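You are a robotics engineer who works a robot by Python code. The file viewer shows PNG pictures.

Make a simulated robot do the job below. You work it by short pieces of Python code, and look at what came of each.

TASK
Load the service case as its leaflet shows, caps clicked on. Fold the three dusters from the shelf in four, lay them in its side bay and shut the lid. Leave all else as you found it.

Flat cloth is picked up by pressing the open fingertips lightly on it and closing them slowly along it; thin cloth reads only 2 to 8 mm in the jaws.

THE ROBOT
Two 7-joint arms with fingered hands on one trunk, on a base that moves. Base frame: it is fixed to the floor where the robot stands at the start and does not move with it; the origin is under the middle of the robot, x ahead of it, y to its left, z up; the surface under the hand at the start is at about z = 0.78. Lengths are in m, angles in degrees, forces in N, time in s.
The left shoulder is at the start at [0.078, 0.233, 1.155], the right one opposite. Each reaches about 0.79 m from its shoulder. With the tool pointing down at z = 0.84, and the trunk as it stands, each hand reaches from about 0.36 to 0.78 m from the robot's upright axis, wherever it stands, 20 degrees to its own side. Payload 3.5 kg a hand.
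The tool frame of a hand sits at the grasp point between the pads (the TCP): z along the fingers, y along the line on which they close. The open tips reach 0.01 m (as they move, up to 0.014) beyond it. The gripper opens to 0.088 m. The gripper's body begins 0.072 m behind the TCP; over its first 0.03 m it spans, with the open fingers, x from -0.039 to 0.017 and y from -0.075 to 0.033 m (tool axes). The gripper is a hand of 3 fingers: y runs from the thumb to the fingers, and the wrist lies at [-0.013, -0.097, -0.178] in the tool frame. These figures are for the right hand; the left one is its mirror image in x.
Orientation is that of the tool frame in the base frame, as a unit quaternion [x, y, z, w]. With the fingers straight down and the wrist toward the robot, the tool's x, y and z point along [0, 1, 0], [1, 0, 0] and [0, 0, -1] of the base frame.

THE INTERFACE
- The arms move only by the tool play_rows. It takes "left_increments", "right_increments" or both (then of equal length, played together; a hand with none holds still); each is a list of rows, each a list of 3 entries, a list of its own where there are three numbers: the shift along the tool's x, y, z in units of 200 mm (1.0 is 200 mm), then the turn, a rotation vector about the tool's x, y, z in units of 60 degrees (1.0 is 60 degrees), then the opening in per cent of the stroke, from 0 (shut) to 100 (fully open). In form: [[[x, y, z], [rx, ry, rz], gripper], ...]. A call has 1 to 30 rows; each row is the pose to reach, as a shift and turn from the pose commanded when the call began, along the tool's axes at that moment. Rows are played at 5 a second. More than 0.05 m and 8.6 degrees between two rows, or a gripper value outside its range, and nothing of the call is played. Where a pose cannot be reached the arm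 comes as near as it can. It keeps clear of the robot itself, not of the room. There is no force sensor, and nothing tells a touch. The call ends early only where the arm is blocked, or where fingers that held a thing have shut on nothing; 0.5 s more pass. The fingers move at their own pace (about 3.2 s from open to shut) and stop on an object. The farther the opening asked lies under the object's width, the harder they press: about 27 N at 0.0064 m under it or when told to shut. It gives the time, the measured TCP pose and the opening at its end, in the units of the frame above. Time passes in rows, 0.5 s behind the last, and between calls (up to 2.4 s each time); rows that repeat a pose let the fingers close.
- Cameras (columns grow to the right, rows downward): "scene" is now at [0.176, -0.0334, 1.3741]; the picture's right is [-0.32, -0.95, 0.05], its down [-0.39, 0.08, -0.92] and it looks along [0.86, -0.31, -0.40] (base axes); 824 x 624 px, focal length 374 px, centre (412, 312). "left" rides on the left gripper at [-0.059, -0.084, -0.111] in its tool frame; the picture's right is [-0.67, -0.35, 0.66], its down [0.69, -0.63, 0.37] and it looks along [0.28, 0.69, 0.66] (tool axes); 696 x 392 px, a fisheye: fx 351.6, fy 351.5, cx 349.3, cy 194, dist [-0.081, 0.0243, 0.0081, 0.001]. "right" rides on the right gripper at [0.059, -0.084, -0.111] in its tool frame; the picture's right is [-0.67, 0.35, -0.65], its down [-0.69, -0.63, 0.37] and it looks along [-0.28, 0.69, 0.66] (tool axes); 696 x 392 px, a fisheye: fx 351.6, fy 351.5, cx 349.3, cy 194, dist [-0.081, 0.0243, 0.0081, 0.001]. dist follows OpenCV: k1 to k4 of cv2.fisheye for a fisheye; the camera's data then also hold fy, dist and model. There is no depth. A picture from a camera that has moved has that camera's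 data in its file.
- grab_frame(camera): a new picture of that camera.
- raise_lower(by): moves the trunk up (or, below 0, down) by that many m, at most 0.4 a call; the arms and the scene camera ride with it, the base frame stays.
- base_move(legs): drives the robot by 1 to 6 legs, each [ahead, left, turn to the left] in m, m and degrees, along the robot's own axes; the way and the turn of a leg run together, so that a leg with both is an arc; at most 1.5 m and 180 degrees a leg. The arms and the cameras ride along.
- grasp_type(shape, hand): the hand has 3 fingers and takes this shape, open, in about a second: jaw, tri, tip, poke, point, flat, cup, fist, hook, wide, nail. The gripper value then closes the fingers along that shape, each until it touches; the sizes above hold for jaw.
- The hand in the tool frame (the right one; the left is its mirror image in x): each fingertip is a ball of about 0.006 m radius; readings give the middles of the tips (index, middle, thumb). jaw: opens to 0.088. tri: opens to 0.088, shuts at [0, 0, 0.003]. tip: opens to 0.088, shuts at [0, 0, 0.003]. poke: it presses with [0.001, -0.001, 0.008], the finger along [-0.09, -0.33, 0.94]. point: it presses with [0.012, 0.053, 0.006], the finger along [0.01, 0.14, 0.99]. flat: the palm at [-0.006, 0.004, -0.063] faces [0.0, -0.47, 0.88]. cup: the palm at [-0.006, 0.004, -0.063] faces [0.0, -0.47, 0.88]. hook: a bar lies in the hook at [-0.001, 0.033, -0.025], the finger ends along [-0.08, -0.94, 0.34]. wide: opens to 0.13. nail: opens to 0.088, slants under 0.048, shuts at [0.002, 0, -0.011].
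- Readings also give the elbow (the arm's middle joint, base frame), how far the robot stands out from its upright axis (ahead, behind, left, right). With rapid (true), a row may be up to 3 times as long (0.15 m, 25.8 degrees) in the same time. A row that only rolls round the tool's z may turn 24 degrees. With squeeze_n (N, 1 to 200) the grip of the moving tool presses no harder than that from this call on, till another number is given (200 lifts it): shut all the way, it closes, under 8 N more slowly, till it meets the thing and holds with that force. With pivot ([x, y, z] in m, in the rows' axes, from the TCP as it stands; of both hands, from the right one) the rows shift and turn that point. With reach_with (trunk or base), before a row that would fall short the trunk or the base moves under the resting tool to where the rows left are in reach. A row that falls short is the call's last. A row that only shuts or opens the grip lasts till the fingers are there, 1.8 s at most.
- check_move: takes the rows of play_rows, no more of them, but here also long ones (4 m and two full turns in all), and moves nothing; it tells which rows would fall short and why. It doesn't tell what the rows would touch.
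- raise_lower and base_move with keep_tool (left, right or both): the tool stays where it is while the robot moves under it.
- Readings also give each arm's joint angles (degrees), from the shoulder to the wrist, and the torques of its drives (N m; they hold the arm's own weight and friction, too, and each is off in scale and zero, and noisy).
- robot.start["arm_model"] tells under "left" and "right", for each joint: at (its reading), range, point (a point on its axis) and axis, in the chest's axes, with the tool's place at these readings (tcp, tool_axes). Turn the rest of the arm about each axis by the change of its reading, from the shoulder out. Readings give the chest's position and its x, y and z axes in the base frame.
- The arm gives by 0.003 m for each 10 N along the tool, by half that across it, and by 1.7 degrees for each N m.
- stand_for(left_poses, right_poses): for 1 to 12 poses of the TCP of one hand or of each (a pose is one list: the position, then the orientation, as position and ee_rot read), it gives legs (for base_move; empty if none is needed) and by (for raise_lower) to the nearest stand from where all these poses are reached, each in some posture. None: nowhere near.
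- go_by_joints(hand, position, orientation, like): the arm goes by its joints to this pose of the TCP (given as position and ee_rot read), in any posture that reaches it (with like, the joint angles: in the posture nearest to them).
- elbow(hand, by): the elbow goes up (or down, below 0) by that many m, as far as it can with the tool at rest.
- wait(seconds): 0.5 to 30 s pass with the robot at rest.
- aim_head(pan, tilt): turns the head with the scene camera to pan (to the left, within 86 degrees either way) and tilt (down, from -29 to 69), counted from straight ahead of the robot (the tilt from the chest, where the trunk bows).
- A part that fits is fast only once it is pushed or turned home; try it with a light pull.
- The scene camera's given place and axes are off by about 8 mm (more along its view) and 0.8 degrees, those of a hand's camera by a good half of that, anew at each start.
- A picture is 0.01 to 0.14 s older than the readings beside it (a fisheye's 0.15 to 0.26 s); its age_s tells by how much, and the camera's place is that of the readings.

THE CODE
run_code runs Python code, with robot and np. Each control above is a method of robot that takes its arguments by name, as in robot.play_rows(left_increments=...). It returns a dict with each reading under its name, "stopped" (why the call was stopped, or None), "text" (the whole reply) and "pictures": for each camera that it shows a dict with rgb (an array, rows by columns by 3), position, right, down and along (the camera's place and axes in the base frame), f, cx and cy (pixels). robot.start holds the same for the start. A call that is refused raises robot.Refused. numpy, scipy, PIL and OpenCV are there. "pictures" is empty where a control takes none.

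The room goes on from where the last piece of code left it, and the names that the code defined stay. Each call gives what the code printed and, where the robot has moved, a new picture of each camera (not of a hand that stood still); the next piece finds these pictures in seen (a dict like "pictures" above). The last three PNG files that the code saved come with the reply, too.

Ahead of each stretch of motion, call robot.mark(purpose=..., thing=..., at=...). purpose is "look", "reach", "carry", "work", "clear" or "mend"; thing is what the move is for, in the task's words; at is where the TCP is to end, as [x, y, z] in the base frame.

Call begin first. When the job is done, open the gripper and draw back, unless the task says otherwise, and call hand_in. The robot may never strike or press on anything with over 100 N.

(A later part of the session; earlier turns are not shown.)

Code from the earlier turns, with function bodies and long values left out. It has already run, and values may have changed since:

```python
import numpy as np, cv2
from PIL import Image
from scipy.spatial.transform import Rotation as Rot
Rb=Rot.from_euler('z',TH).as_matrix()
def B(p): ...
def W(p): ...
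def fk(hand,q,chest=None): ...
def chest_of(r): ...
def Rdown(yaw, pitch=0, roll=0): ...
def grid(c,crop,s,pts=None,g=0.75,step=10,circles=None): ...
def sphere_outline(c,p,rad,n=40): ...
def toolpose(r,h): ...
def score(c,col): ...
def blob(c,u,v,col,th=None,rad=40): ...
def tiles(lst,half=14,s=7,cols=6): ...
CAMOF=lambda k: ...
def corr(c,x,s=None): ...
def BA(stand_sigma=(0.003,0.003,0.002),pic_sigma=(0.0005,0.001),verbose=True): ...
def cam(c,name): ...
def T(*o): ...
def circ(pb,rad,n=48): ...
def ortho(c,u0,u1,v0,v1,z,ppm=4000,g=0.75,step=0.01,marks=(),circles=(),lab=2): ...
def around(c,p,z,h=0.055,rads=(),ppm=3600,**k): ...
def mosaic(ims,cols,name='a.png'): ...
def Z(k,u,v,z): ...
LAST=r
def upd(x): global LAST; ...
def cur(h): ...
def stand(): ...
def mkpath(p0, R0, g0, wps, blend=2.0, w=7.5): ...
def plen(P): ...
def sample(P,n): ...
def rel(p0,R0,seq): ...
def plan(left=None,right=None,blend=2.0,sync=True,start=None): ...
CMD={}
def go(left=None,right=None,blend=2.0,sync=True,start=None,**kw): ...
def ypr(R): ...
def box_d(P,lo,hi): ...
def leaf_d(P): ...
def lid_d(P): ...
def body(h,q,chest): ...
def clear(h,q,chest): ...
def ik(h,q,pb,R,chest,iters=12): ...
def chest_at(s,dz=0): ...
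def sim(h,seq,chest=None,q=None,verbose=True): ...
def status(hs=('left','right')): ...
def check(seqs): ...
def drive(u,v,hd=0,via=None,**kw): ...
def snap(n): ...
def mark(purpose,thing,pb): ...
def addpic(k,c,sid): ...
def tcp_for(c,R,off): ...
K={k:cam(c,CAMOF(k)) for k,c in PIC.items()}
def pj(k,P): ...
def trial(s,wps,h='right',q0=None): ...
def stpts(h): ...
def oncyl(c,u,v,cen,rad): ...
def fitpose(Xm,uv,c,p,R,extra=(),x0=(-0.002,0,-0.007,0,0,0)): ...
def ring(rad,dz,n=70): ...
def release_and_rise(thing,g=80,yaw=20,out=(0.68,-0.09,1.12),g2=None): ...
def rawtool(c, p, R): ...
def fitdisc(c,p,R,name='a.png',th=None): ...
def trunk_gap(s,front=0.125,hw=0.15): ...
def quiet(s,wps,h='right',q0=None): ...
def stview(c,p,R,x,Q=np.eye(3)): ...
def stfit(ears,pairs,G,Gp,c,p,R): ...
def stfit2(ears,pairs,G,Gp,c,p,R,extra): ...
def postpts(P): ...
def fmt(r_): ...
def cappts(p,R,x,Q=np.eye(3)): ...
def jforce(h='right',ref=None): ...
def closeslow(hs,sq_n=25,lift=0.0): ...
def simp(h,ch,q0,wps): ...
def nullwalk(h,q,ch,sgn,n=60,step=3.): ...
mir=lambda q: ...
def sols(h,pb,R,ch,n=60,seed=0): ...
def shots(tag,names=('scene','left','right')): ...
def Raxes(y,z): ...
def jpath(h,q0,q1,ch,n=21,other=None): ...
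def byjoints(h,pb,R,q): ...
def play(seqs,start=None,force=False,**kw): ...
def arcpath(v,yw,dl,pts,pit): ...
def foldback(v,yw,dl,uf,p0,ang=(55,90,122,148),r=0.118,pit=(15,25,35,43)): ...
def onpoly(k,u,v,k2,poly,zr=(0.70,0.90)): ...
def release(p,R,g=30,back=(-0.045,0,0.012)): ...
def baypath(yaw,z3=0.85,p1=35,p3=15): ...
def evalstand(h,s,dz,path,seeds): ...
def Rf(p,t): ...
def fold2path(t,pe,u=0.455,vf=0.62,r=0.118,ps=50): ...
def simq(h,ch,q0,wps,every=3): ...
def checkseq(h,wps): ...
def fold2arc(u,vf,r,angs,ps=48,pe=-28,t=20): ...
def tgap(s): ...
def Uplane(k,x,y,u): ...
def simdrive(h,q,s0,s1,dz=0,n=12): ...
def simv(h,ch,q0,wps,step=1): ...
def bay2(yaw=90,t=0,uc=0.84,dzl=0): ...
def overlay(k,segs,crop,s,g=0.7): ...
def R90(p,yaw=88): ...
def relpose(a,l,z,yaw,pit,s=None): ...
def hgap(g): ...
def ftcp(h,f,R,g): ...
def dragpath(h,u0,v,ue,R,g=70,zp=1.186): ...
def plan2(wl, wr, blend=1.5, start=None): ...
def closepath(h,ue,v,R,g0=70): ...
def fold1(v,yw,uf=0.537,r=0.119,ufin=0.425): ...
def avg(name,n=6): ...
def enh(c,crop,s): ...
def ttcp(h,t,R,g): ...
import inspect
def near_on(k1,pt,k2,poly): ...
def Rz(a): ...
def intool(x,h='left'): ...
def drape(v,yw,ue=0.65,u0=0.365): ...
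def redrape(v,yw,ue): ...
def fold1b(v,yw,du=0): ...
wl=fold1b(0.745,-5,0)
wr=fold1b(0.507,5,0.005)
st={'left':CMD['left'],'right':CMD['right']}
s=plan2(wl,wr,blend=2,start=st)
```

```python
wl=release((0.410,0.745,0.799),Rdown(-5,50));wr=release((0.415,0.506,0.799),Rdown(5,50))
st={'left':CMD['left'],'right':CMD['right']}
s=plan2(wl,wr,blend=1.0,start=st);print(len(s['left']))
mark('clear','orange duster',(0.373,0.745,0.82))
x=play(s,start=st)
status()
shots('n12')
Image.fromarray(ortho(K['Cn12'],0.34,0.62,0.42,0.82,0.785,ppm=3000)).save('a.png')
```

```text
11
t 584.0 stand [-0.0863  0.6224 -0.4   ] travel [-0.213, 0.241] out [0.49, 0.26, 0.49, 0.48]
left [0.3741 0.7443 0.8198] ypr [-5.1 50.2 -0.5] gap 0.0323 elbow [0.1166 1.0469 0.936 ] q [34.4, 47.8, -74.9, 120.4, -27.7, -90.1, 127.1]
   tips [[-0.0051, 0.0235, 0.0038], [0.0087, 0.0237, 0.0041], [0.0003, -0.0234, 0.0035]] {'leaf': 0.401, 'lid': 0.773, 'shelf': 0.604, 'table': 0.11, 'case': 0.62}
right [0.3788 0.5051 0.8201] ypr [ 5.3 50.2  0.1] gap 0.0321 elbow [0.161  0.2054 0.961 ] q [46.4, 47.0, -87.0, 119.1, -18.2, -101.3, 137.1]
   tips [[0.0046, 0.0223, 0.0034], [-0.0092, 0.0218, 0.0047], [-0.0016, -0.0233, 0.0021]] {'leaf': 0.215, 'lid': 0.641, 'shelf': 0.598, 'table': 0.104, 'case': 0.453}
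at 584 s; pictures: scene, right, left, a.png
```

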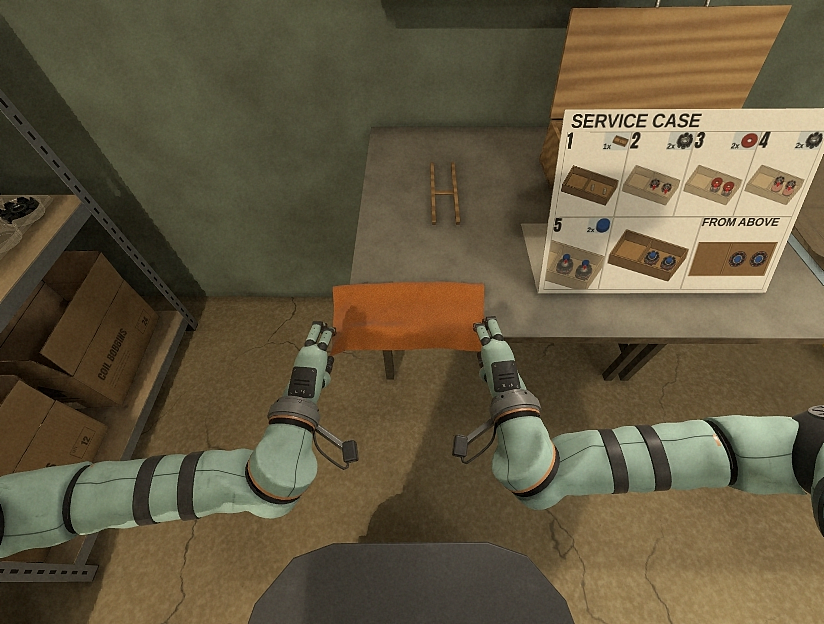

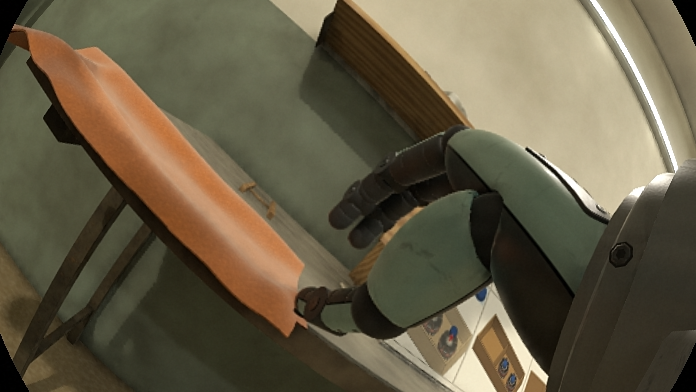

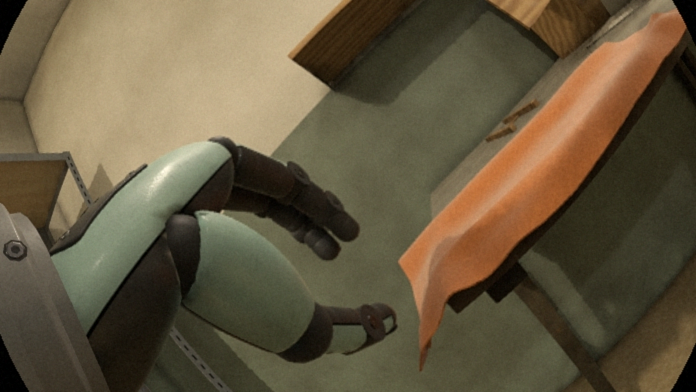

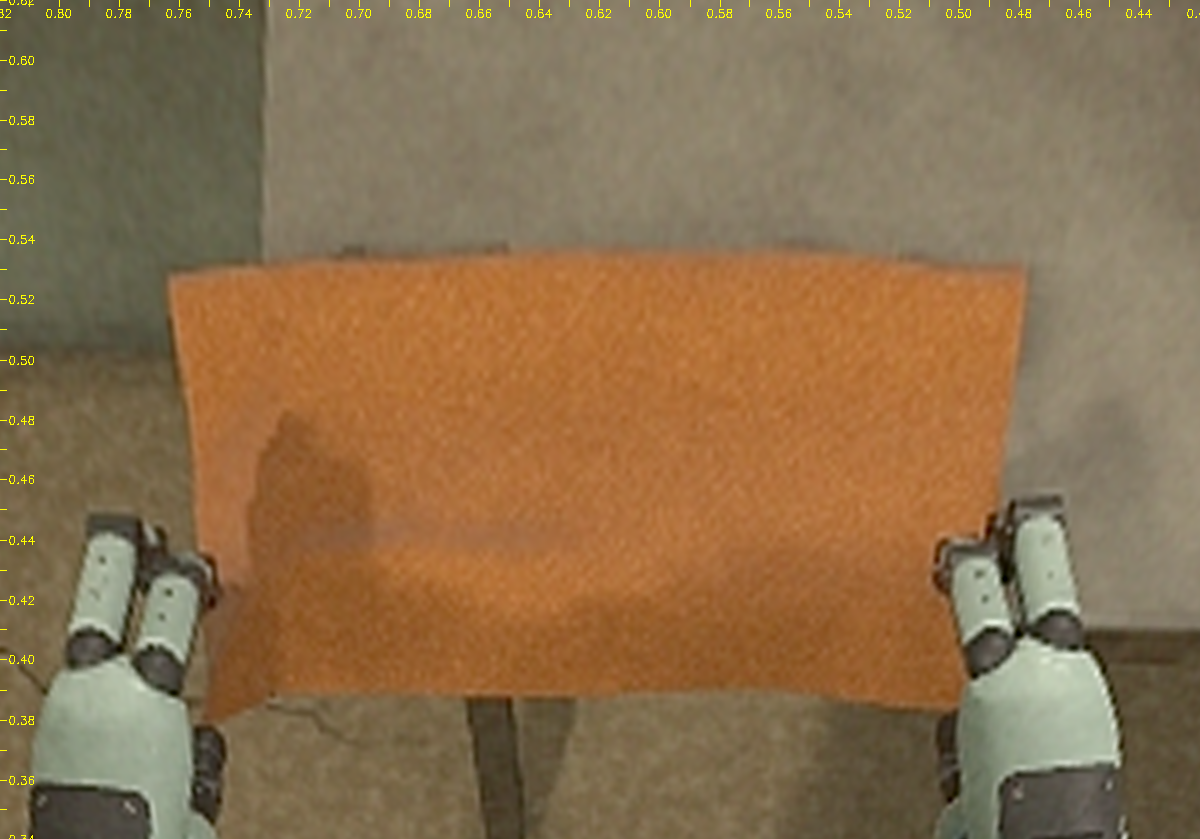

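```python
print(T(('Cn12',333,286),('Ln12',399,262)),T(('Cn12',333,353),('Ln12',420,372)))
print(near_on('Cn12',(334,325),'Ln12',[(399,262),(412,285),(419,320),(420,372)]))
u2=0.437
wl=[((0.382,0.80,0.815),Rot.from_matrix(np.array([Rdown(-5,50),Rf(48,20)])).mean().as_matrix(),50,0.018),((u2,0.795,0.80),Rf(48,20),60,0.016)]
wr=[((0.365,0.44,0.86),Rdown(5,35),50,0.02),((0.37,0.38,0.92),Rdown(5,20),60,0.02)]
ch=chest_of(LAST)
print(simp('left',ch,LAST['left_joint angles'],wl)[1]);print(simp('right',ch,LAST['right_joint angles'],wr)[1])
mark('reach','orange duster',(u2,0.795,0.80))
x=go(left=wl,right=wr,blend=2)
status()
shots('n13')
Image.fromarray(ortho(K['Cn13'],0.34,0.62,0.42,0.86,0.785,ppm=3000)).save('a.png')
```

```text
(array([0.5243, 0.7625, 0.7891]), array([0.0006, 0.0006])) (array([0.398 , 0.7603, 0.7533]), array([0.0063, 0.0063]))
(np.float64(0.0), array([0.4456, 0.7539, 0.775 ]), array([414.8, 299. ]))
err 0.2146 ext 0.506 dq 13 margin J7 0 leaf 0.407 lid 0.758 shelf 0.528 table 0.110 case 0.624 q [  82   53 -131   73  -96  -82  172] elb [0.24 1.02 1.1 ]
err 0.0001 ext 0.342 dq 6 margin J4 2 leaf 0.214 lid 0.600 shelf 0.522 table 0.106 case 0.407 q [ 67  87 -79 142  31 -72 116] elb [0.11 0.11 1.16]
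Traceback (most recent call last):
  File "code255", line 9, in <module>
    x=go(left=wl,right=wr,blend=2)
  File "code17", line 47, in go
    def go(left=None,right=None,blend=2.0,sync=True,start=None,**kw): return play(plan(left,right,blend,sync,start),start,**kw)
                                                                             ~~~~^^^^^^^^^^^^^^^^^^^^^^^^^^^^^^^^^^^^^^^^^^^^^^
  File "code154", line 9, in play
    assert em<0.002,(h,'would fall short',em)
           ^^^^^^^^
AssertionError: ('left', 'would fall short', np.float64(0.21405431147374684))
at 584 s; pictures: none, as the robot has not moved
```

```python
checkseq('left',wl)
ql=LAST['left_joint angles']
for name,w in {
 'A':[((0.385,0.80,0.812),Rdown(-25,50),50,0.018),((u2,0.795,0.80),Rf(48,20),60,0.016)],
 'B':[((0.40,0.81,0.83),Rdown(-10,25),50,0.018),((0.43,0.81,0.82),Rdown(-55,35),55,0.018),((u2,0.795,0.80),Rf(48,20),60,0.016)],
 'C':[((0.41,0.81,0.83),Rdown(-35,25),50,0.018),((u2,0.795,0.80),Rf(48,20),60,0.016)],
 'D':[((0.385,0.80,0.812),Rdown(-45,50),50,0.018),((u2,0.795,0.80),Rf(48,20),60,0.016)],
 'E':[((0.42,0.82,0.82),Rdown(-5,50),50,0.018),((u2,0.795,0.80),Rf(48,20),60,0.016)],
 }.items():
    print(name,simp('left',ch,ql,w)[1]);checkseq('left',w)
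print(Rb.T@Rf(48,20))
```

```text
left hand would fall short: row 8, 9, 10, 11, 12 (row 8: joint 7 at its end (1 is at the shoulder); short by 0.01 m and 6.0 degrees; another posture of the arm reaches the last pose; with reach_with the robot looks for a place from which the rows are in reach)
A err 0.2145 ext 0.506 dq 13 margin J7 0 leaf 0.407 lid 0.758 shelf 0.528 table 0.110 case 0.624 q [  82   53 -132   73  -95  -83  172] elb [0.24 1.02 1.1 ]
left hand would fall short: row 8, 9, 10, 11, 12, 13 (row 8: joint 7 at its end (1 is at the shoulder); short by 0.004 m and 3.0 degrees; another posture of the arm reaches the last pose; with reach_with the robot looks for a place from which the rows are in reach)
B err 0.0002 ext 0.514 dq 18 margin J4 17 leaf 0.404 lid 0.757 shelf 0.523 table 0.110 case 0.622 q [ 31  43 -29  70 -55  70  44] elb [0.12 1.04 0.93]
every row is in reach
C err 0.0002 ext 0.514 dq 28 margin J4 20 leaf 0.406 lid 0.757 shelf 0.528 table 0.110 case 0.622 q [ 30  40 -25  70 -61  72  45] elb [0.11 1.03 0.92]
every row is in reach
D err 0.2145 ext 0.506 dq 15 margin J7 0 leaf 0.407 lid 0.758 shelf 0.528 table 0.110 case 0.624 q [  82   53 -132   73  -95  -83  172] elb [0.24 1.02 1.1 ]
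left hand would fall short: row 7, 8, 9, 10, 11, 12 (row 7: joint 7 at its end (1 is at the shoulder); short by 0.004 m and 4.0 degrees; another posture of the arm reaches the last pose; with reach_with the robot looks for a place from which the rows are in reach)
E err 0.2146 ext 0.506 dq 13 margin J7 0 leaf 0.402 lid 0.758 shelf 0.528 table 0.104 case 0.622 q [  82   53 -131   73  -95  -83  172] elb [0.24 1.02 1.1 ]
left hand would fall short: row 12, 13, 14, 15, 16, 17 (row 12: joint 7 at its end (1 is at the shoulder); short by 0.002 m and 3.0 degrees; another posture of the arm reaches the last pose; with reach_with the robot looks for a place from which the rows are in reach)
[[ 0.9397  0.      0.342 ]
 [ 0.2542 -0.6691 -0.6983]
 [ 0.2289  0.7431 -0.6288]]
at 584 s; pictures: scene
```

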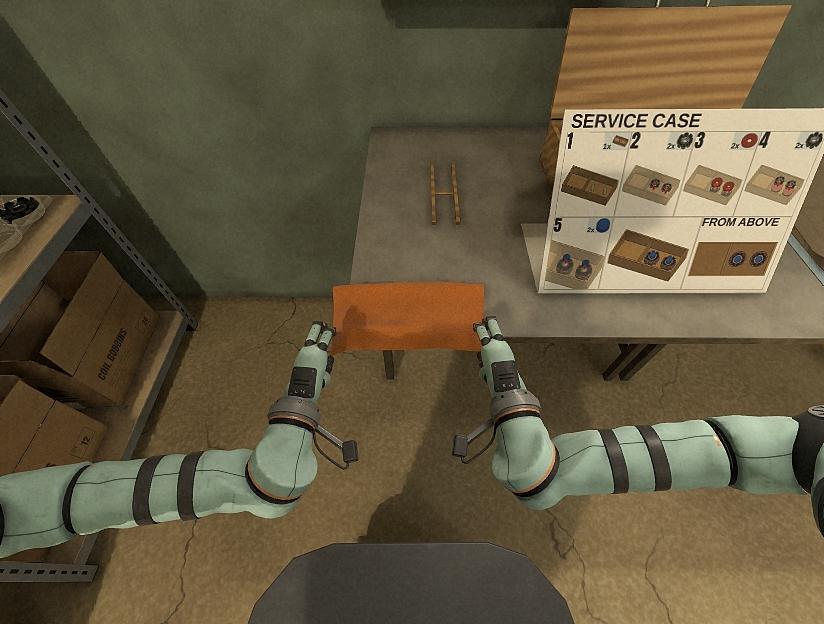

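```python
Rp=Rf(48,20)
pinch2=lambda u:[((u,0.765,0.785),Rp,60,0.014),((u,0.728,0.784),Rp,60,0.010),((u,0.729,0.785),Rp,38,0.01,3),((u,0.733,0.786),Rp,20,0.01,3),((u,0.739,0.790),Rp,0,0.01,3),(None,None,0,0.01,2)]
arc=fold2arc(u2,0.625,0.110,(25,55,85,115,145))+[((u2,0.51,0.804),Rf(-20,20),0,0.012)]
for name,w in {
 'B':[((0.40,0.81,0.83),Rdown(-10,25),50,0.018),((0.43,0.81,0.82),Rdown(-55,35),55,0.018),((u2,0.795,0.80),Rp,60,0.016)],
 'F':[((0.40,0.80,0.84),Rdown(-5,15),50,0.018),((0.43,0.80,0.83),Rdown(-50,15),55,0.018),((u2,0.795,0.80),Rp,60,0.016)],
 'G':[((0.40,0.80,0.86),Rdown(-5,10),50,0.018),((0.43,0.80,0.86),Rdown(-60,10),55,0.018),((u2,0.795,0.80),Rp,60,0.016)],
 'H':[((0.40,0.80,0.83),Rdown(-15,30),50,0.018),((u2,0.795,0.80),Rp,60,0.016)],
 }.items():
    q,t=simp('left',ch,ql,w);print(name,t)
    q,t=simp('left',ch,q,pinch2(u2));print('   ',t)
    q,t=simp('left',ch,q,arc);print('   ',t)
for q in sols('left',(u2,0.728,0.784),Rp,ch,40): 
    print(np.round(q).astype(int), np.round(B(fk('left',q,ch)[2][3]),2), simp('left',ch,q,arc)[1][:45])
```

```text
B err 0.0002 ext 0.514 dq 18 margin J4 17 leaf 0.404 lid 0.757 shelf 0.523 table 0.110 case 0.622 q [ 31  43 -29  70 -55  70  44] elb [0.12 1.04 0.93]
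    err 0.0001 ext 0.515 dq 1 margin J2 59 leaf 0.408 lid 0.709 shelf 0.521 table 0.053 case 0.581 q [ 32  37 -32  72 -57  62  47] elb [0.12 1.01 0.91]
    err 0.0001 ext 0.524 dq 10 margin J7 25 leaf 0.147 lid 0.531 shelf 0.407 table 0.066 case 0.353 q [  90   11  -87   66 -124   60  144] elb [0.28 0.8  1.08]
F err 0.0001 ext 0.512 dq 13 margin J4 15 leaf 0.403 lid 0.739 shelf 0.493 table 0.110 case 0.615 q [ 58  58 -87  71   6  66  10] elb [0.19 1.06 1.03]
    err 0.0002 ext 0.513 dq 2 margin J3 60 leaf 0.408 lid 0.709 shelf 0.521 table 0.053 case 0.581 q [ 58  53 -86  73  10  57  10] elb [0.2  1.04 1.02]
    err 0.0621 ext 0.526 dq 10 margin J3 0 leaf 0.146 lid 0.532 shelf 0.407 table 0.066 case 0.353 q [ 124   -8 -147   65   -5   18  111] elb [0.24 0.68 1.2 ]
G err 0.0009 ext 0.514 dq 28 margin J5 0 leaf 0.403 lid 0.732 shelf 0.468 table 0.111 case 0.610 q [ 31  43 -30  70 164 -69 -99] elb [0.12 1.04 0.93]
    err 0.0002 ext 0.515 dq 1 margin J5 0 leaf 0.408 lid 0.709 shelf 0.521 table 0.053 case 0.581 q [  33   38  -33   72  158  -61 -101] elb [0.13 1.02 0.92]
    err 0.0002 ext 0.524 dq 11 margin J5 7 leaf 0.147 lid 0.531 shelf 0.407 table 0.066 case 0.353 q [ 97  11 -99  66  96 -51  -4] elb [0.29 0.78 1.11]
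H err 0.2146 ext 0.506 dq 31 margin J7 0 leaf 0.405 lid 0.758 shelf 0.528 table 0.110 case 0.622 q [  82   52 -132   73  -95  -83  172] elb [0.24 1.02 1.1 ]
    err 0.1901 ext 0.508 dq 1 margin J7 0 leaf 0.407 lid 0.710 shelf 0.521 table 0.053 case 0.581 q [  83   46 -132   74  -90  -78  172] elb [0.26 0.99 1.09]
    err 0.3692 ext 0.502 dq 9 margin J3 0 leaf 0.181 lid 0.582 shelf 0.410 table 0.066 case 0.401 q [ 135  -18 -147   74  -92  -13  172] elb [0.19 0.63 1.22]
[  47   48  -65   72 -164  -53 -127] [0.17 1.04 0.97] err 0.0553 ext 0.526 dq 11 margin J3 0 leaf 0
[  62   51  -93   72 -132  -58 -145] [0.21 1.03 1.02] err 0.0699 ext 0.526 dq 13 margin J3 0 leaf 0
[  72   49 -112   72 -111  -66 -151] [0.24 1.01 1.05] err 0.0766 ext 0.526 dq 15 margin J3 0 leaf 0
[  88   -5  147   71   33 -154  -95] [0.26 0.77 1.04] err 0.3701 ext 0.507 dq 11 margin J2 0 leaf 0
[  63  -19   95   72   94 -163  -55] [0.19 0.74 0.94] err 0.0740 ext 0.527 dq 12 margin J2 0 leaf 0
[  63  -19   95   72   94 -163  -55] [0.19 0.74 0.94] err 0.0740 ext 0.527 dq 12 margin J2 0 leaf 0
[  63  -19   94   72   94 -163  -55] [0.19 0.74 0.94] err 0.0740 ext 0.527 dq 12 margin J2 0 leaf 0
[  62  -19   94   72   94 -162  -55] [0.19 0.74 0.94] err 0.0740 ext 0.527 dq 12 margin J2 0 leaf 0
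[  53  -18   77   72   98 -150  -58] [0.17 0.76 0.91] err 0.0338 ext 0.527 dq 8 margin J2 0 leaf 0.
[ 27  14   3  71 125 -87 -78] [0.1  0.92 0.86] err 0.0002 ext 0.525 dq 6 margin J2 24 leaf 0
[ 27  23 -11  71 136 -75 -86] [0.11 0.96 0.87] err 0.0002 ext 0.524 dq 7 margin J2 30 leaf 0
[  38  -11   47   72 -164  126   27] [0.13 0.8  0.87] err 0.0033 ext 0.525 dq 6 margin J5 0 leaf 0.
[  37  -10   44   71 -161  124   29] [0.13 0.81 0.87] err 0.0033 ext 0.525 dq 6 margin J5 0 leaf 0.
[  35   -7   38   71 -153  119   33] [0.12 0.82 0.87] err 0.0033 ext 0.525 dq 6 margin J5 0 leaf 0.
[  33   -6   35   71 -149  116   36] [0.12 0.83 0.86] err 0.0033 ext 0.525 dq 6 margin J5 0 leaf 0.
[  32   -3   30   71 -142  112   39] [0.11 0.84 0.86] err 0.0033 ext 0.525 dq 6 margin J5 0 leaf 0.
[ 29  28 -19  71 -75  69  51] [0.11 0.98 0.89] err 0.0002 ext 0.524 dq 8 margin J5 20 leaf 0
[ 29  30 -21  71 -72  68  51] [0.12 0.98 0.89] err 0.0002 ext 0.524 dq 8 margin J5 22 leaf 0
[ 39  43 -49  72 -34  55  37] [0.15 1.03 0.94] err 0.0002 ext 0.526 dq 10 margin J3 8 leaf 0
[ 40  45 -53  72 -29  54  34] [0.15 1.03 0.95] err 0.0001 ext 0.526 dq 9 margin J3 4 leaf 0.
[ 65  51 -99  72  22  60   1] [0.22 1.03 1.03] err 0.0739 ext 0.526 dq 12 margin J3 0 leaf 0
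[  70   50 -108   72   30   65   -6] [0.23 1.02 1.05] err 0.0771 ext 0.526 dq 13 margin J3 0 leaf 0
[  87   36 -147   71   55   90  -25] [0.28 0.94 1.09] err 0.0783 ext 0.526 dq 14 margin J3 0 leaf 0
at 584 s; pictures: none, as the robot has not moved
```

```python
wl=[((0.40,0.81,0.83),Rdown(-10,25),50,0.018),((0.43,0.81,0.82),Rdown(-55,35),55,0.018),((u2,0.785,0.795),Rp,60,0.016)]
wr=[((0.372,0.44,0.86),Rdown(5,35),50,0.02),((0.39,0.35,0.92),Rdown(5,15),70,0.02)]
mark('reach','orange duster',(u2,0.785,0.795))
x=go(left=wl,right=wr,blend=2)
status()
shots('n13')
Image.fromarray(ortho(K['Cn13'],0.34,0.62,0.42,0.86,0.785,ppm=3000)).save('a.png')
Image.fromarray(grid(K['Ln13'],(200,60,696,392),2)).save('b.png')
```

```text
t 587.6 stand [-0.0864  0.6224 -0.4   ] travel [-0.213, 0.241] out [0.54, 0.26, 0.49, 0.59]
left [0.4371 0.7845 0.7945] ypr [-89.9  48.2  19.9] gap 0.0519 elbow [0.1195 1.0371 0.929 ] q [31.3, 42.9, -31.6, 70.9, -52.3, 66.9, 42.9]
   tips [[-0.0042, 0.0316, 0.003], [0.0092, 0.0316, 0.0045], [-0.0001, -0.033, 0.0031]] {'leaf': 0.464, 'lid': 0.751, 'shelf': 0.529, 'table': 0.109, 'case': 0.63}
right [0.3893 0.3498 0.9208] ypr [ 4.8 14.7  0.1] gap 0.0609 elbow [0.101  0.1036 1.178 ] q [70.5, 91.5, -79.3, 136.1, 39.7, -60.8, 104.7]
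   tips [[0.0056, 0.0354, 0.0029], [-0.0107, 0.0357, 0.0038], [-0.0002, -0.0371, 0.0025]] {'leaf': 0.216, 'lid': 0.575, 'shelf': 0.497, 'table': 0.198, 'case': 0.383}
at 588 s; pictures: scene, right, left, a.png, b.png
```

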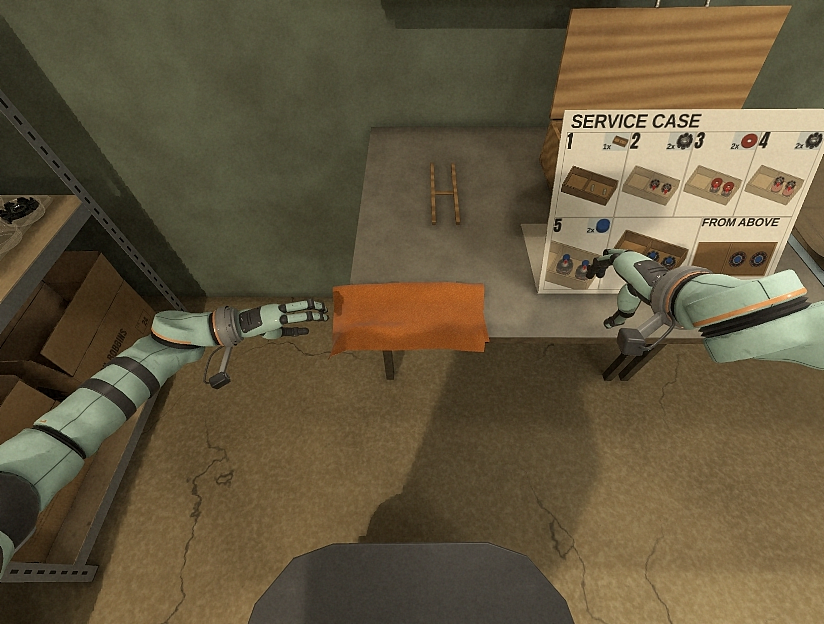

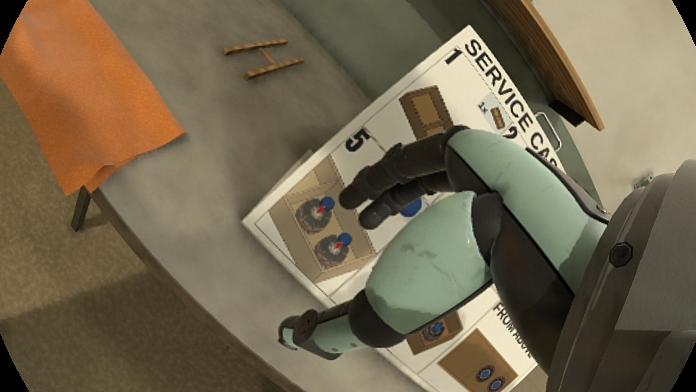

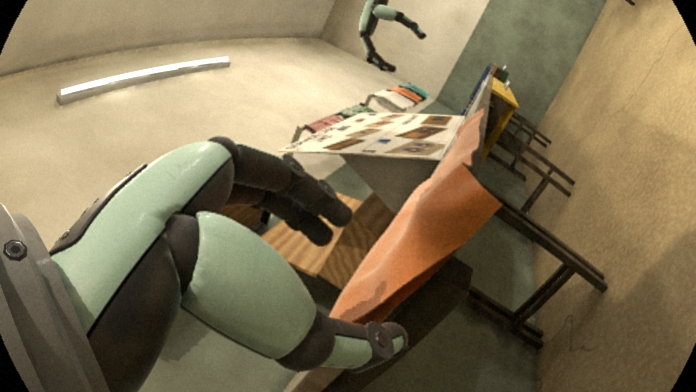

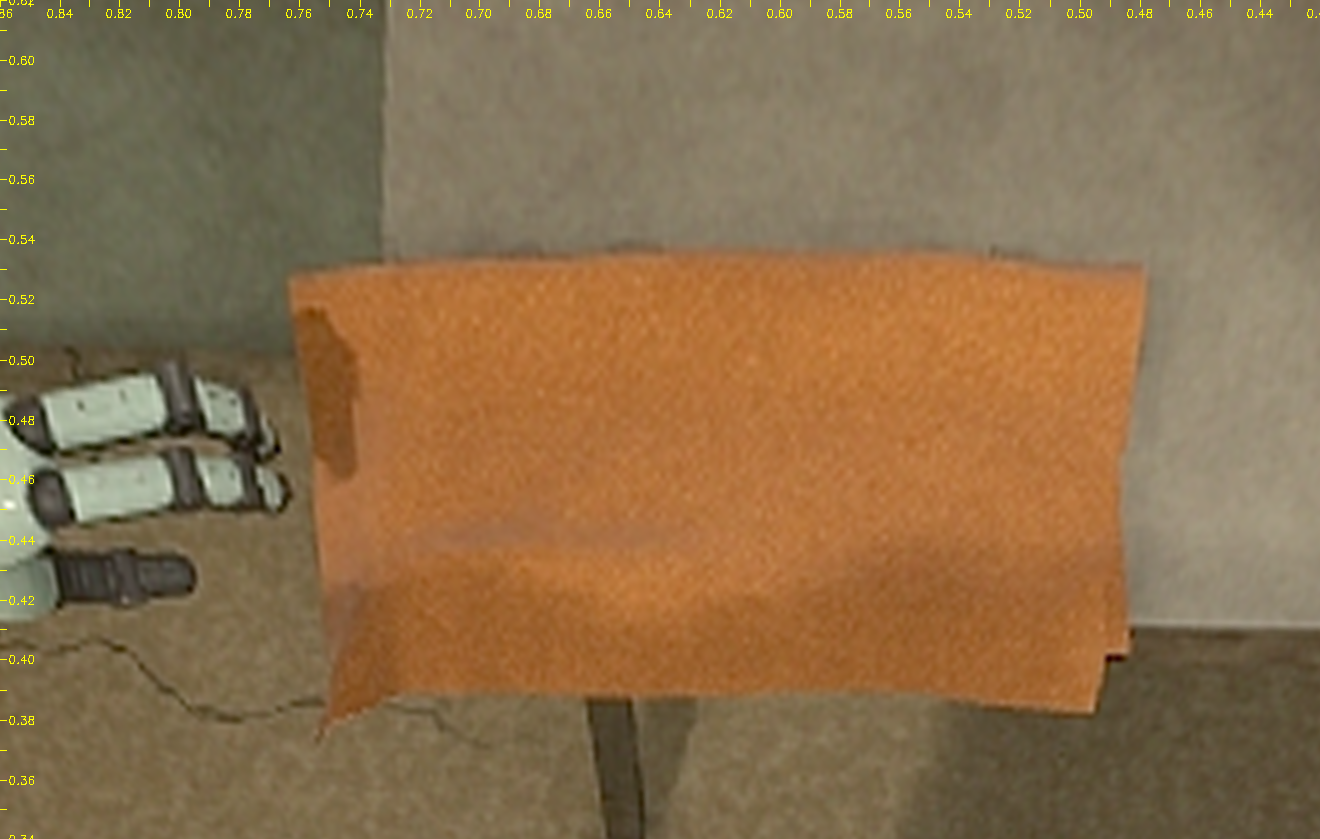

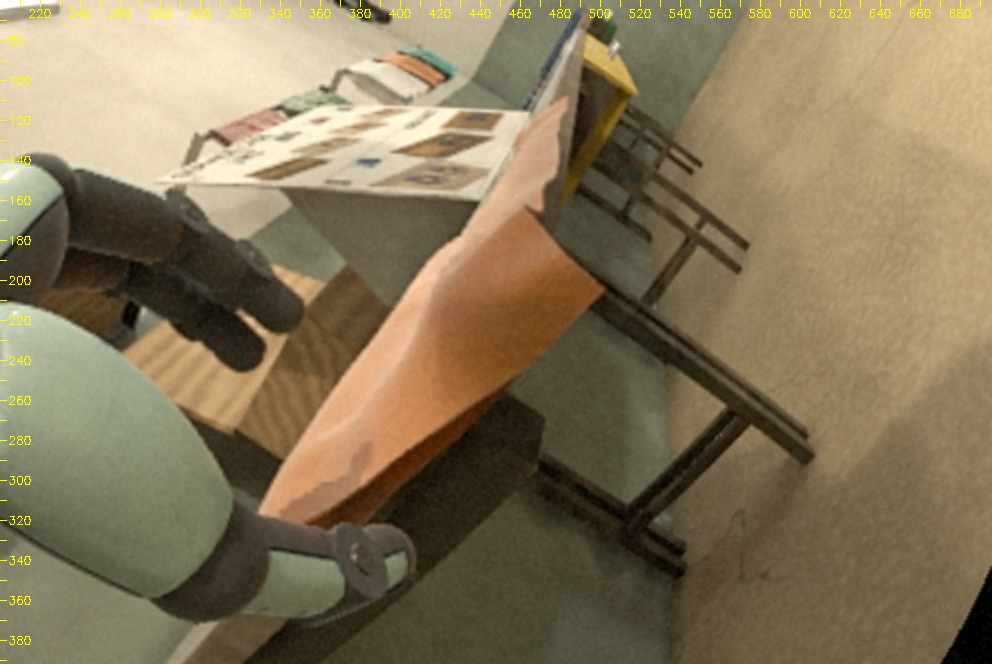

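```python
def Vplane(k,x,y,v):
    c=K[k];o=B(np.array(c['position']))
    a=Z(k,x,y,0.5)
    d=a-o
    return np.round(o+d*(v-o[1])/d[1],4)
for px in [(456,250),(440,268),(420,288),(400,303),(385,318)]:
    print(px,Vplane('Ln13',*px,0.745),Vplane('Ln13',*px,0.752))
print('top')
for px in [(500,206),(456,250),(420,275),(400,291),(370,312)]:
    print(px,Vplane('Ln13',*px,0.754))
print('table',Vplane('Ln13',470,268,0.733),Vplane('Ln13',470,288,0.733),Vplane('Ln13',455,258,0.733))
```

```text
(456, 250) [0.4236 0.745  0.7582] [0.4198 0.752  0.7597]
(440, 268) [0.4375 0.745  0.7589] [0.4331 0.752  0.7603]
(420, 288) [0.4553 0.745  0.7603] [0.45   0.752  0.7617]
(400, 303) [0.4721 0.745  0.7636] [0.466  0.752  0.7648]
(385, 318) [0.4887 0.745  0.7645] [0.4819 0.752  0.7657]
top
(500, 206) [0.3887 0.754  0.7561]
(456, 250) [0.4187 0.754  0.7601]
(420, 275) [0.4417 0.754  0.7664]
(400, 291) [0.4573 0.754  0.7693]
(370, 312) [0.4824 0.754  0.775 ]
table [0.4347 0.733  0.7429] [0.4455 0.733  0.7348] [0.4346 0.733  0.7534]
at 588 s; pictures: none, as the robot has not moved
```

```python
c=K['Ln13'];print(B(np.array(c['position'])))
P=[(u,0.733,z) for z in (0.78,0.76) for u in np.arange(0.418,0.60,0.01)]+[(0.418,v,z) for z in (0.78,0.76) for v in np.arange(0.733,0.4,-0.02)]
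tips=np.array([[-0.0042, 0.0316, 0.003], [0.0092, 0.0316, 0.0045], [-0.0001, -0.033, 0.0031]]);p,R=cur('left')
P=np.vstack([P,p+tips@(Rb.T@R).T])
Image.fromarray(grid(c,(290,140,560,392),4,pts=pj('Ln13',W(P)),g=0.55)).save('b.png')
```

```text
[0.341  0.8966 0.7895]
at 588 s; pictures: b.png
```

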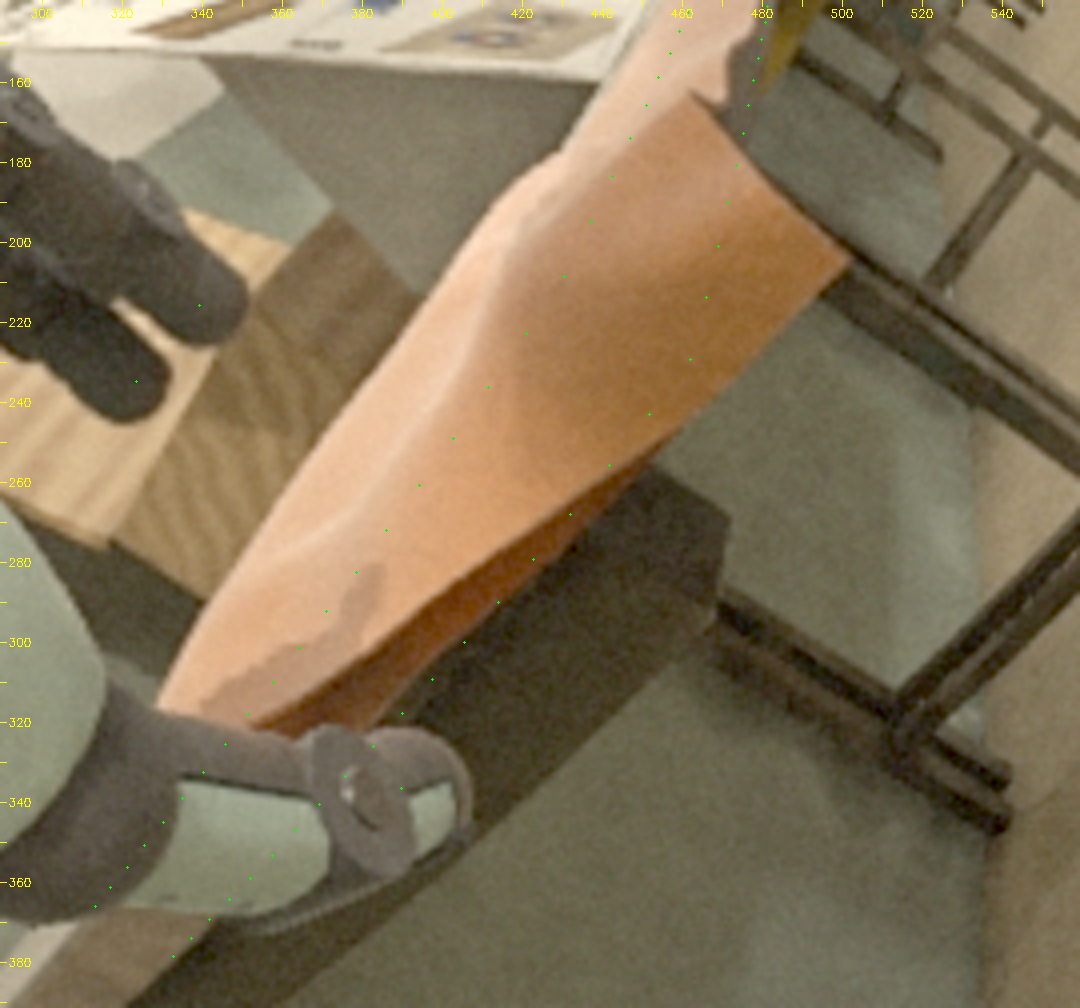

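```python
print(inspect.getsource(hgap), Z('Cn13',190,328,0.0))
Rq=Rf(68,20)
def scoop(u):
    F=[((0.775,0.749),62,0.014,1),((0.735,0.748),62,0.010,1),((0.7405,0.7555),58,0.005,1),((0.7425,0.767),44,0.005,2.2),((0.743,0.776),24,0.005,3),((0.742,0.783),0,0.005,3.6)]
    return [(ttcp('left',(u,v,z),Rq,g),Rq,g,s,n) for (v,z),g,s,n in F]+[(None,None,0,0.01,2)]
w=scoop(0.44)
for a in w[:-1]: print(np.round(a[0],4),a[2])
ch=chest_of(LAST);ql=LAST['left_joint angles']
q,t=simp('left',ch,ql,w);print(t)
arc=fold2arc(0.44,0.625,0.110,(25,55,85,115,145),ps=62)+[((0.44,0.51,0.804),Rf(-20,20),0,0.012)]
print(simp('left',ch,q,arc)[1])
checkseq('left',w+arc)
```

```text
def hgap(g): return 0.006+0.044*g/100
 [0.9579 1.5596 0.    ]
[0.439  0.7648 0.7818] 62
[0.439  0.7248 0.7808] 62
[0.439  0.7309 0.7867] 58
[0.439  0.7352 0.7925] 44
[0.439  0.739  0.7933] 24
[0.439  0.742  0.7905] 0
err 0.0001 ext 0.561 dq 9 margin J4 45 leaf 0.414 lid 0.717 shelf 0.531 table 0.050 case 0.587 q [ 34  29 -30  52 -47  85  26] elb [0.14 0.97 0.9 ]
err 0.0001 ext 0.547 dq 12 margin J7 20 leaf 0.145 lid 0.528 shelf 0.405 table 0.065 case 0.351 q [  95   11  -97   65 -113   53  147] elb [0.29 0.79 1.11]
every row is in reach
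at 588 s; pictures: scene
```

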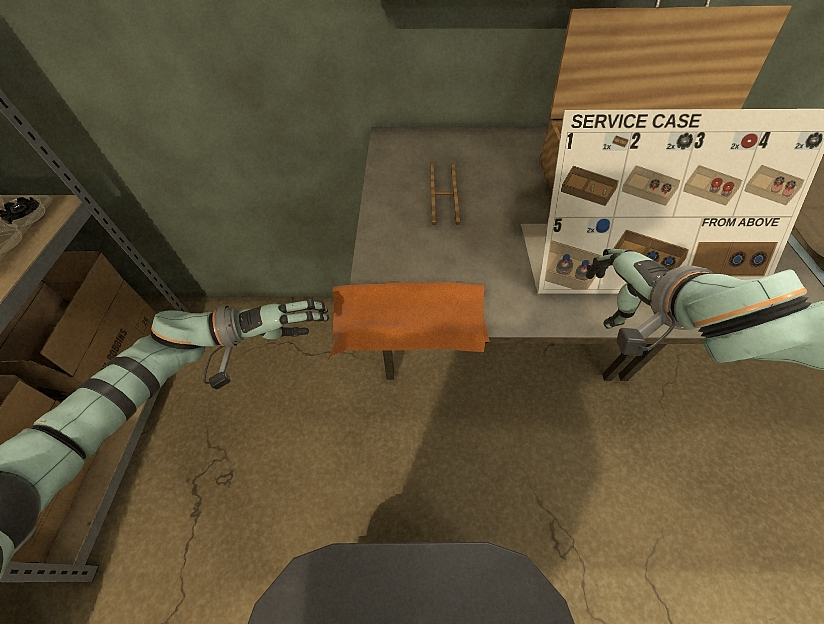

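```python
mark('reach','orange duster',(0.439,0.742,0.7905))
x=go(left=w[:4],blend=0.6,start={'left':CMD['left']})
shots('n14',('scene','left'))
Image.fromarray(grid(K['Ln14'],(250,120,560,392),4,g=0.55)).save('b.png')
status()
```

```text
t 590.5 stand [-0.0863  0.6224 -0.4   ] travel [-0.213, 0.241] out [0.54, 0.26, 0.43, 0.59]
left [0.4391 0.7351 0.7917] ypr [-89.6  68.   20. ] gap 0.0374 elbow [0.1324 0.973  0.895 ] q [33.0, 29.0, -29.5, 54.7, -45.8, 82.4, 27.1]
   tips [[-0.0043, 0.0253, 0.0032], [0.0087, 0.0242, 0.0043], [0.0, -0.0262, 0.0018]] {'leaf': 0.422, 'lid': 0.723, 'shelf': 0.539, 'table': 0.059, 'case': 0.595}
right [0.3892 0.3496 0.9205] ypr [ 4.8 14.8  0.1] gap 0.0609 elbow [0.101  0.1036 1.177 ] q [70.5, 91.5, -79.3, 136.1, 39.7, -60.9, 104.7]
   tips [[0.0056, 0.0354, 0.0029], [-0.0107, 0.0357, 0.0038], [-0.0002, -0.0371, 0.0025]] {'leaf': 0.216, 'lid': 0.575, 'shelf': 0.497, 'table': 0.198, 'case': 0.383}
at 591 s; pictures: scene, left, b.png
```

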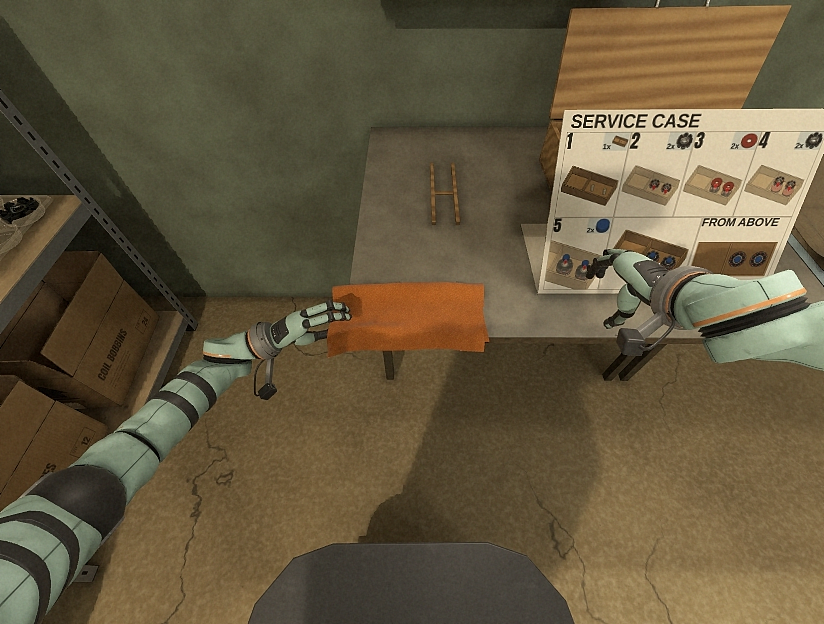

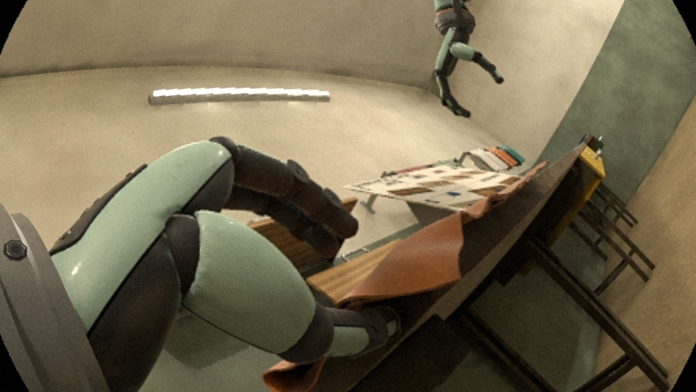

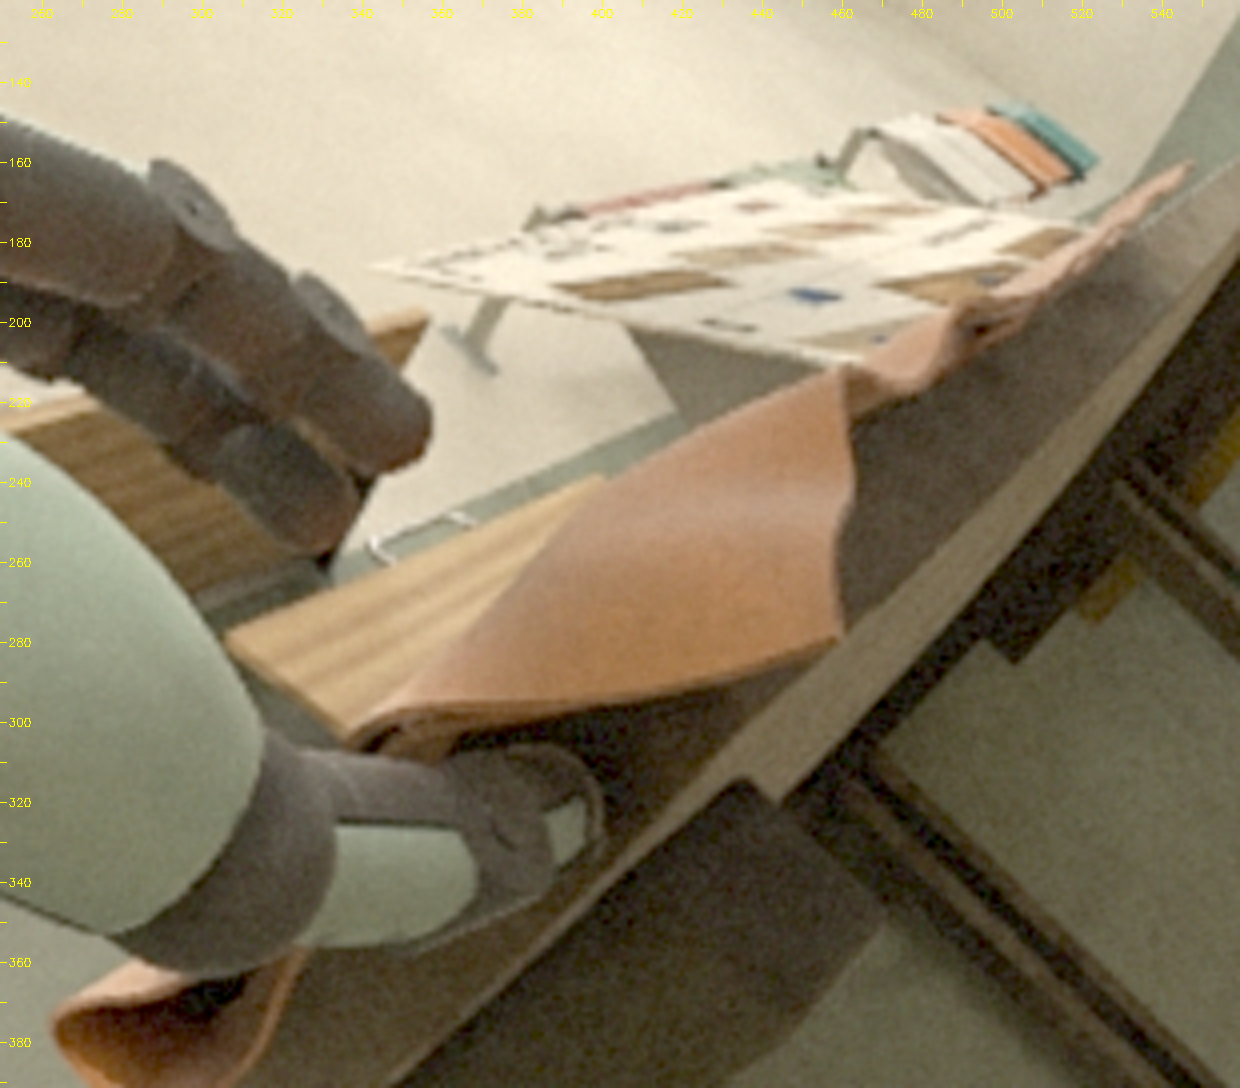

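```python
u2=0.44
arc=fold2arc(u2,0.625,0.113,(25,55,85,115,140),ps=62)
mark('work','orange duster',arc[-1][0])
x=go(left=w[4:]+arc,blend=1.2,start={'left':CMD['left']})
status()
shots('n15')
mosaic([grid(K['Cn15'],(350,210,540,380),4),grid(K['Rn15'],(0,0,260,230),3)],2)
```

```text
t 597.8 stand [-0.0863  0.6224 -0.4   ] travel [-0.213, 0.241] out [0.54, 0.26, 0.3, 0.59]
left [0.4403 0.5384 0.8585] ypr [-89.8 -22.2  20. ] gap 0.0 elbow [0.2958 0.8212 1.149 ] q [100.2, 19.6, -93.4, 76.9, -115.0, 60.5, 147.6]
   tips [[-0.0044, 0.0023, 0.0037], [0.0104, -0.0019, 0.0033], [0.0005, -0.0067, 0.0036]] {'leaf': 0.185, 'lid': 0.544, 'shelf': 0.41, 'table': 0.137, 'case': 0.374}
right [0.3893 0.349  0.9204] ypr [ 4.8 14.8  0.1] gap 0.0609 elbow [0.101  0.1036 1.178 ] q [70.5, 91.5, -79.3, 136.2, 39.7, -61.1, 104.8]
   tips [[0.0056, 0.0354, 0.0029], [-0.0107, 0.0357, 0.0038], [-0.0002, -0.0371, 0.0025]] {'leaf': 0.216, 'lid': 0.575, 'shelf': 0.497, 'table': 0.198, 'case': 0.382}
at 598 s; pictures: scene, left, a.png
```

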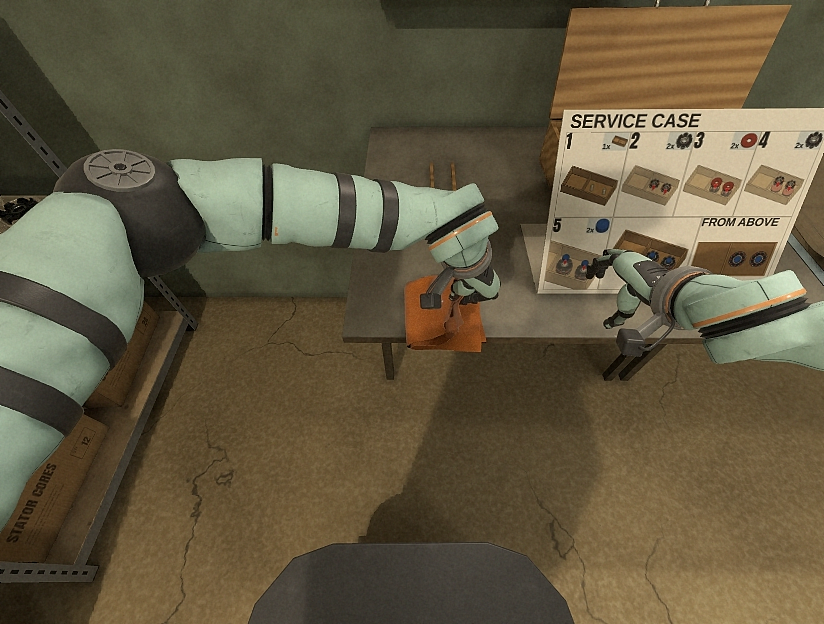

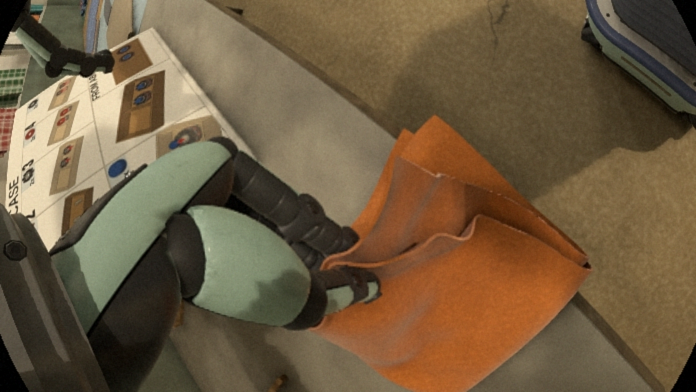

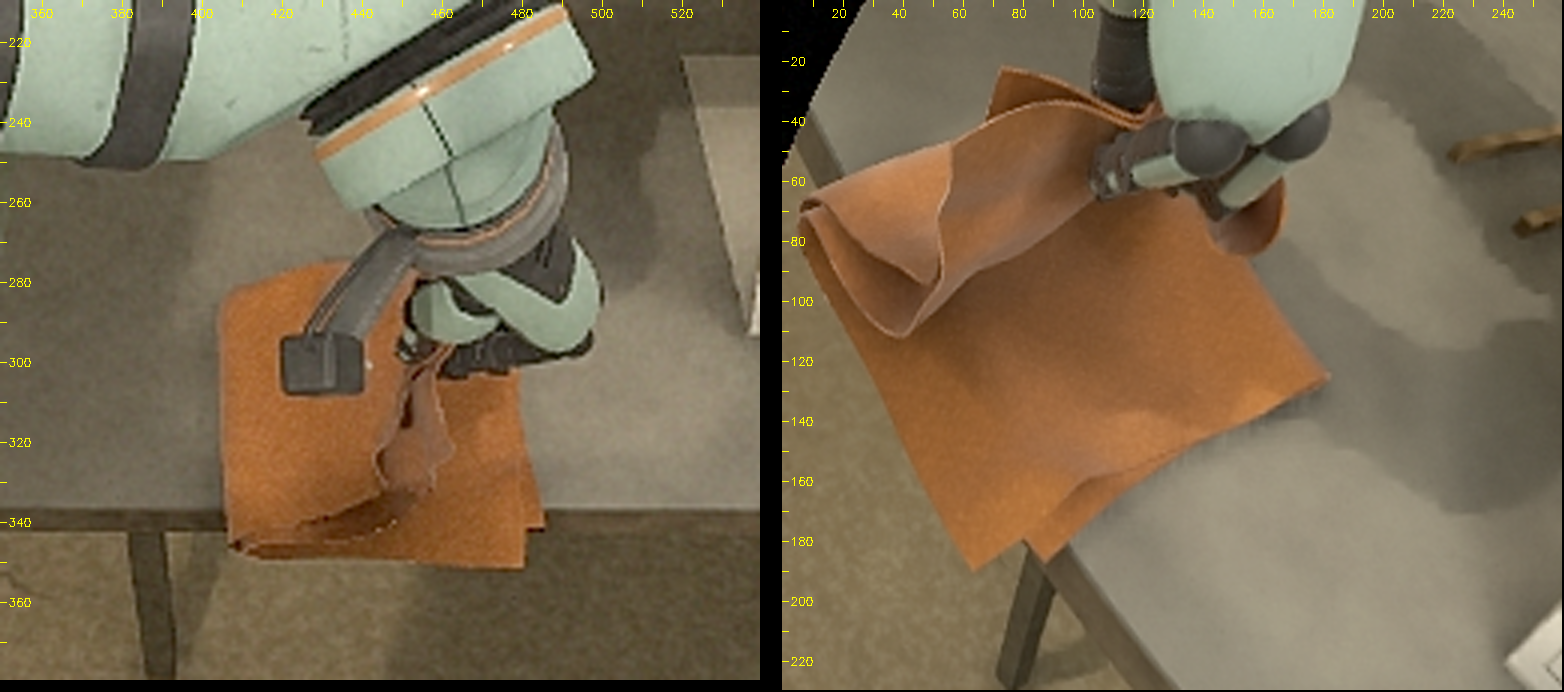

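```python
w=[((u2,0.516,0.832),Rf(-28,20),0,0.012),((u2,0.503,0.807),Rf(-26,20),0,0.010)]
print(simp('left',chest_of(LAST),LAST['left_joint angles'],w)[1])
mark('work','orange duster',w[-1][0])
x=go(left=w,blend=1.2,start={'left':CMD['left']})
status()
shots('n16')
mosaic([grid(K['Cn16'],(350,210,540,380),4),grid(K['Rn16'],(0,0,260,230),3)],2)
```

```text
err 0.0002 ext 0.540 dq 4 margin J7 25 leaf 0.135 lid 0.522 shelf 0.410 table 0.082 case 0.342 q [  97    6  -96   59 -114   61  142] elb [0.28 0.76 1.11]
t 600.4 stand [-0.0863  0.6224 -0.4   ] travel [-0.213, 0.241] out [0.54, 0.26, 0.31, 0.59]
left [0.4407 0.5028 0.8058] ypr [-89.7 -26.4  19.8] gap 0.0 elbow [0.2803 0.7595 1.109 ] q [96.8, 6.0, -96.0, 59.4, -114.3, 61.2, 142.7]
   tips [[-0.0044, 0.0023, 0.0037], [0.0104, -0.0019, 0.0033], [-0.0019, -0.0064, 0.0034]] {'leaf': 0.136, 'lid': 0.523, 'shelf': 0.423, 'table': 0.083, 'case': 0.343}
right [0.3893 0.349  0.9204] ypr [ 4.8 14.8  0.1] gap 0.0609 elbow [0.102  0.1037 1.178 ] q [70.5, 91.4, -79.3, 136.3, 39.8, -61.2, 104.9]
   tips [[0.0056, 0.0354, 0.0029], [-0.0107, 0.0357, 0.0038], [-0.0002, -0.0371, 0.0025]] {'leaf': 0.216, 'lid': 0.575, 'shelf': 0.498, 'table': 0.197, 'case': 0.383}
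at 601 s; pictures: scene, left, a.png
```

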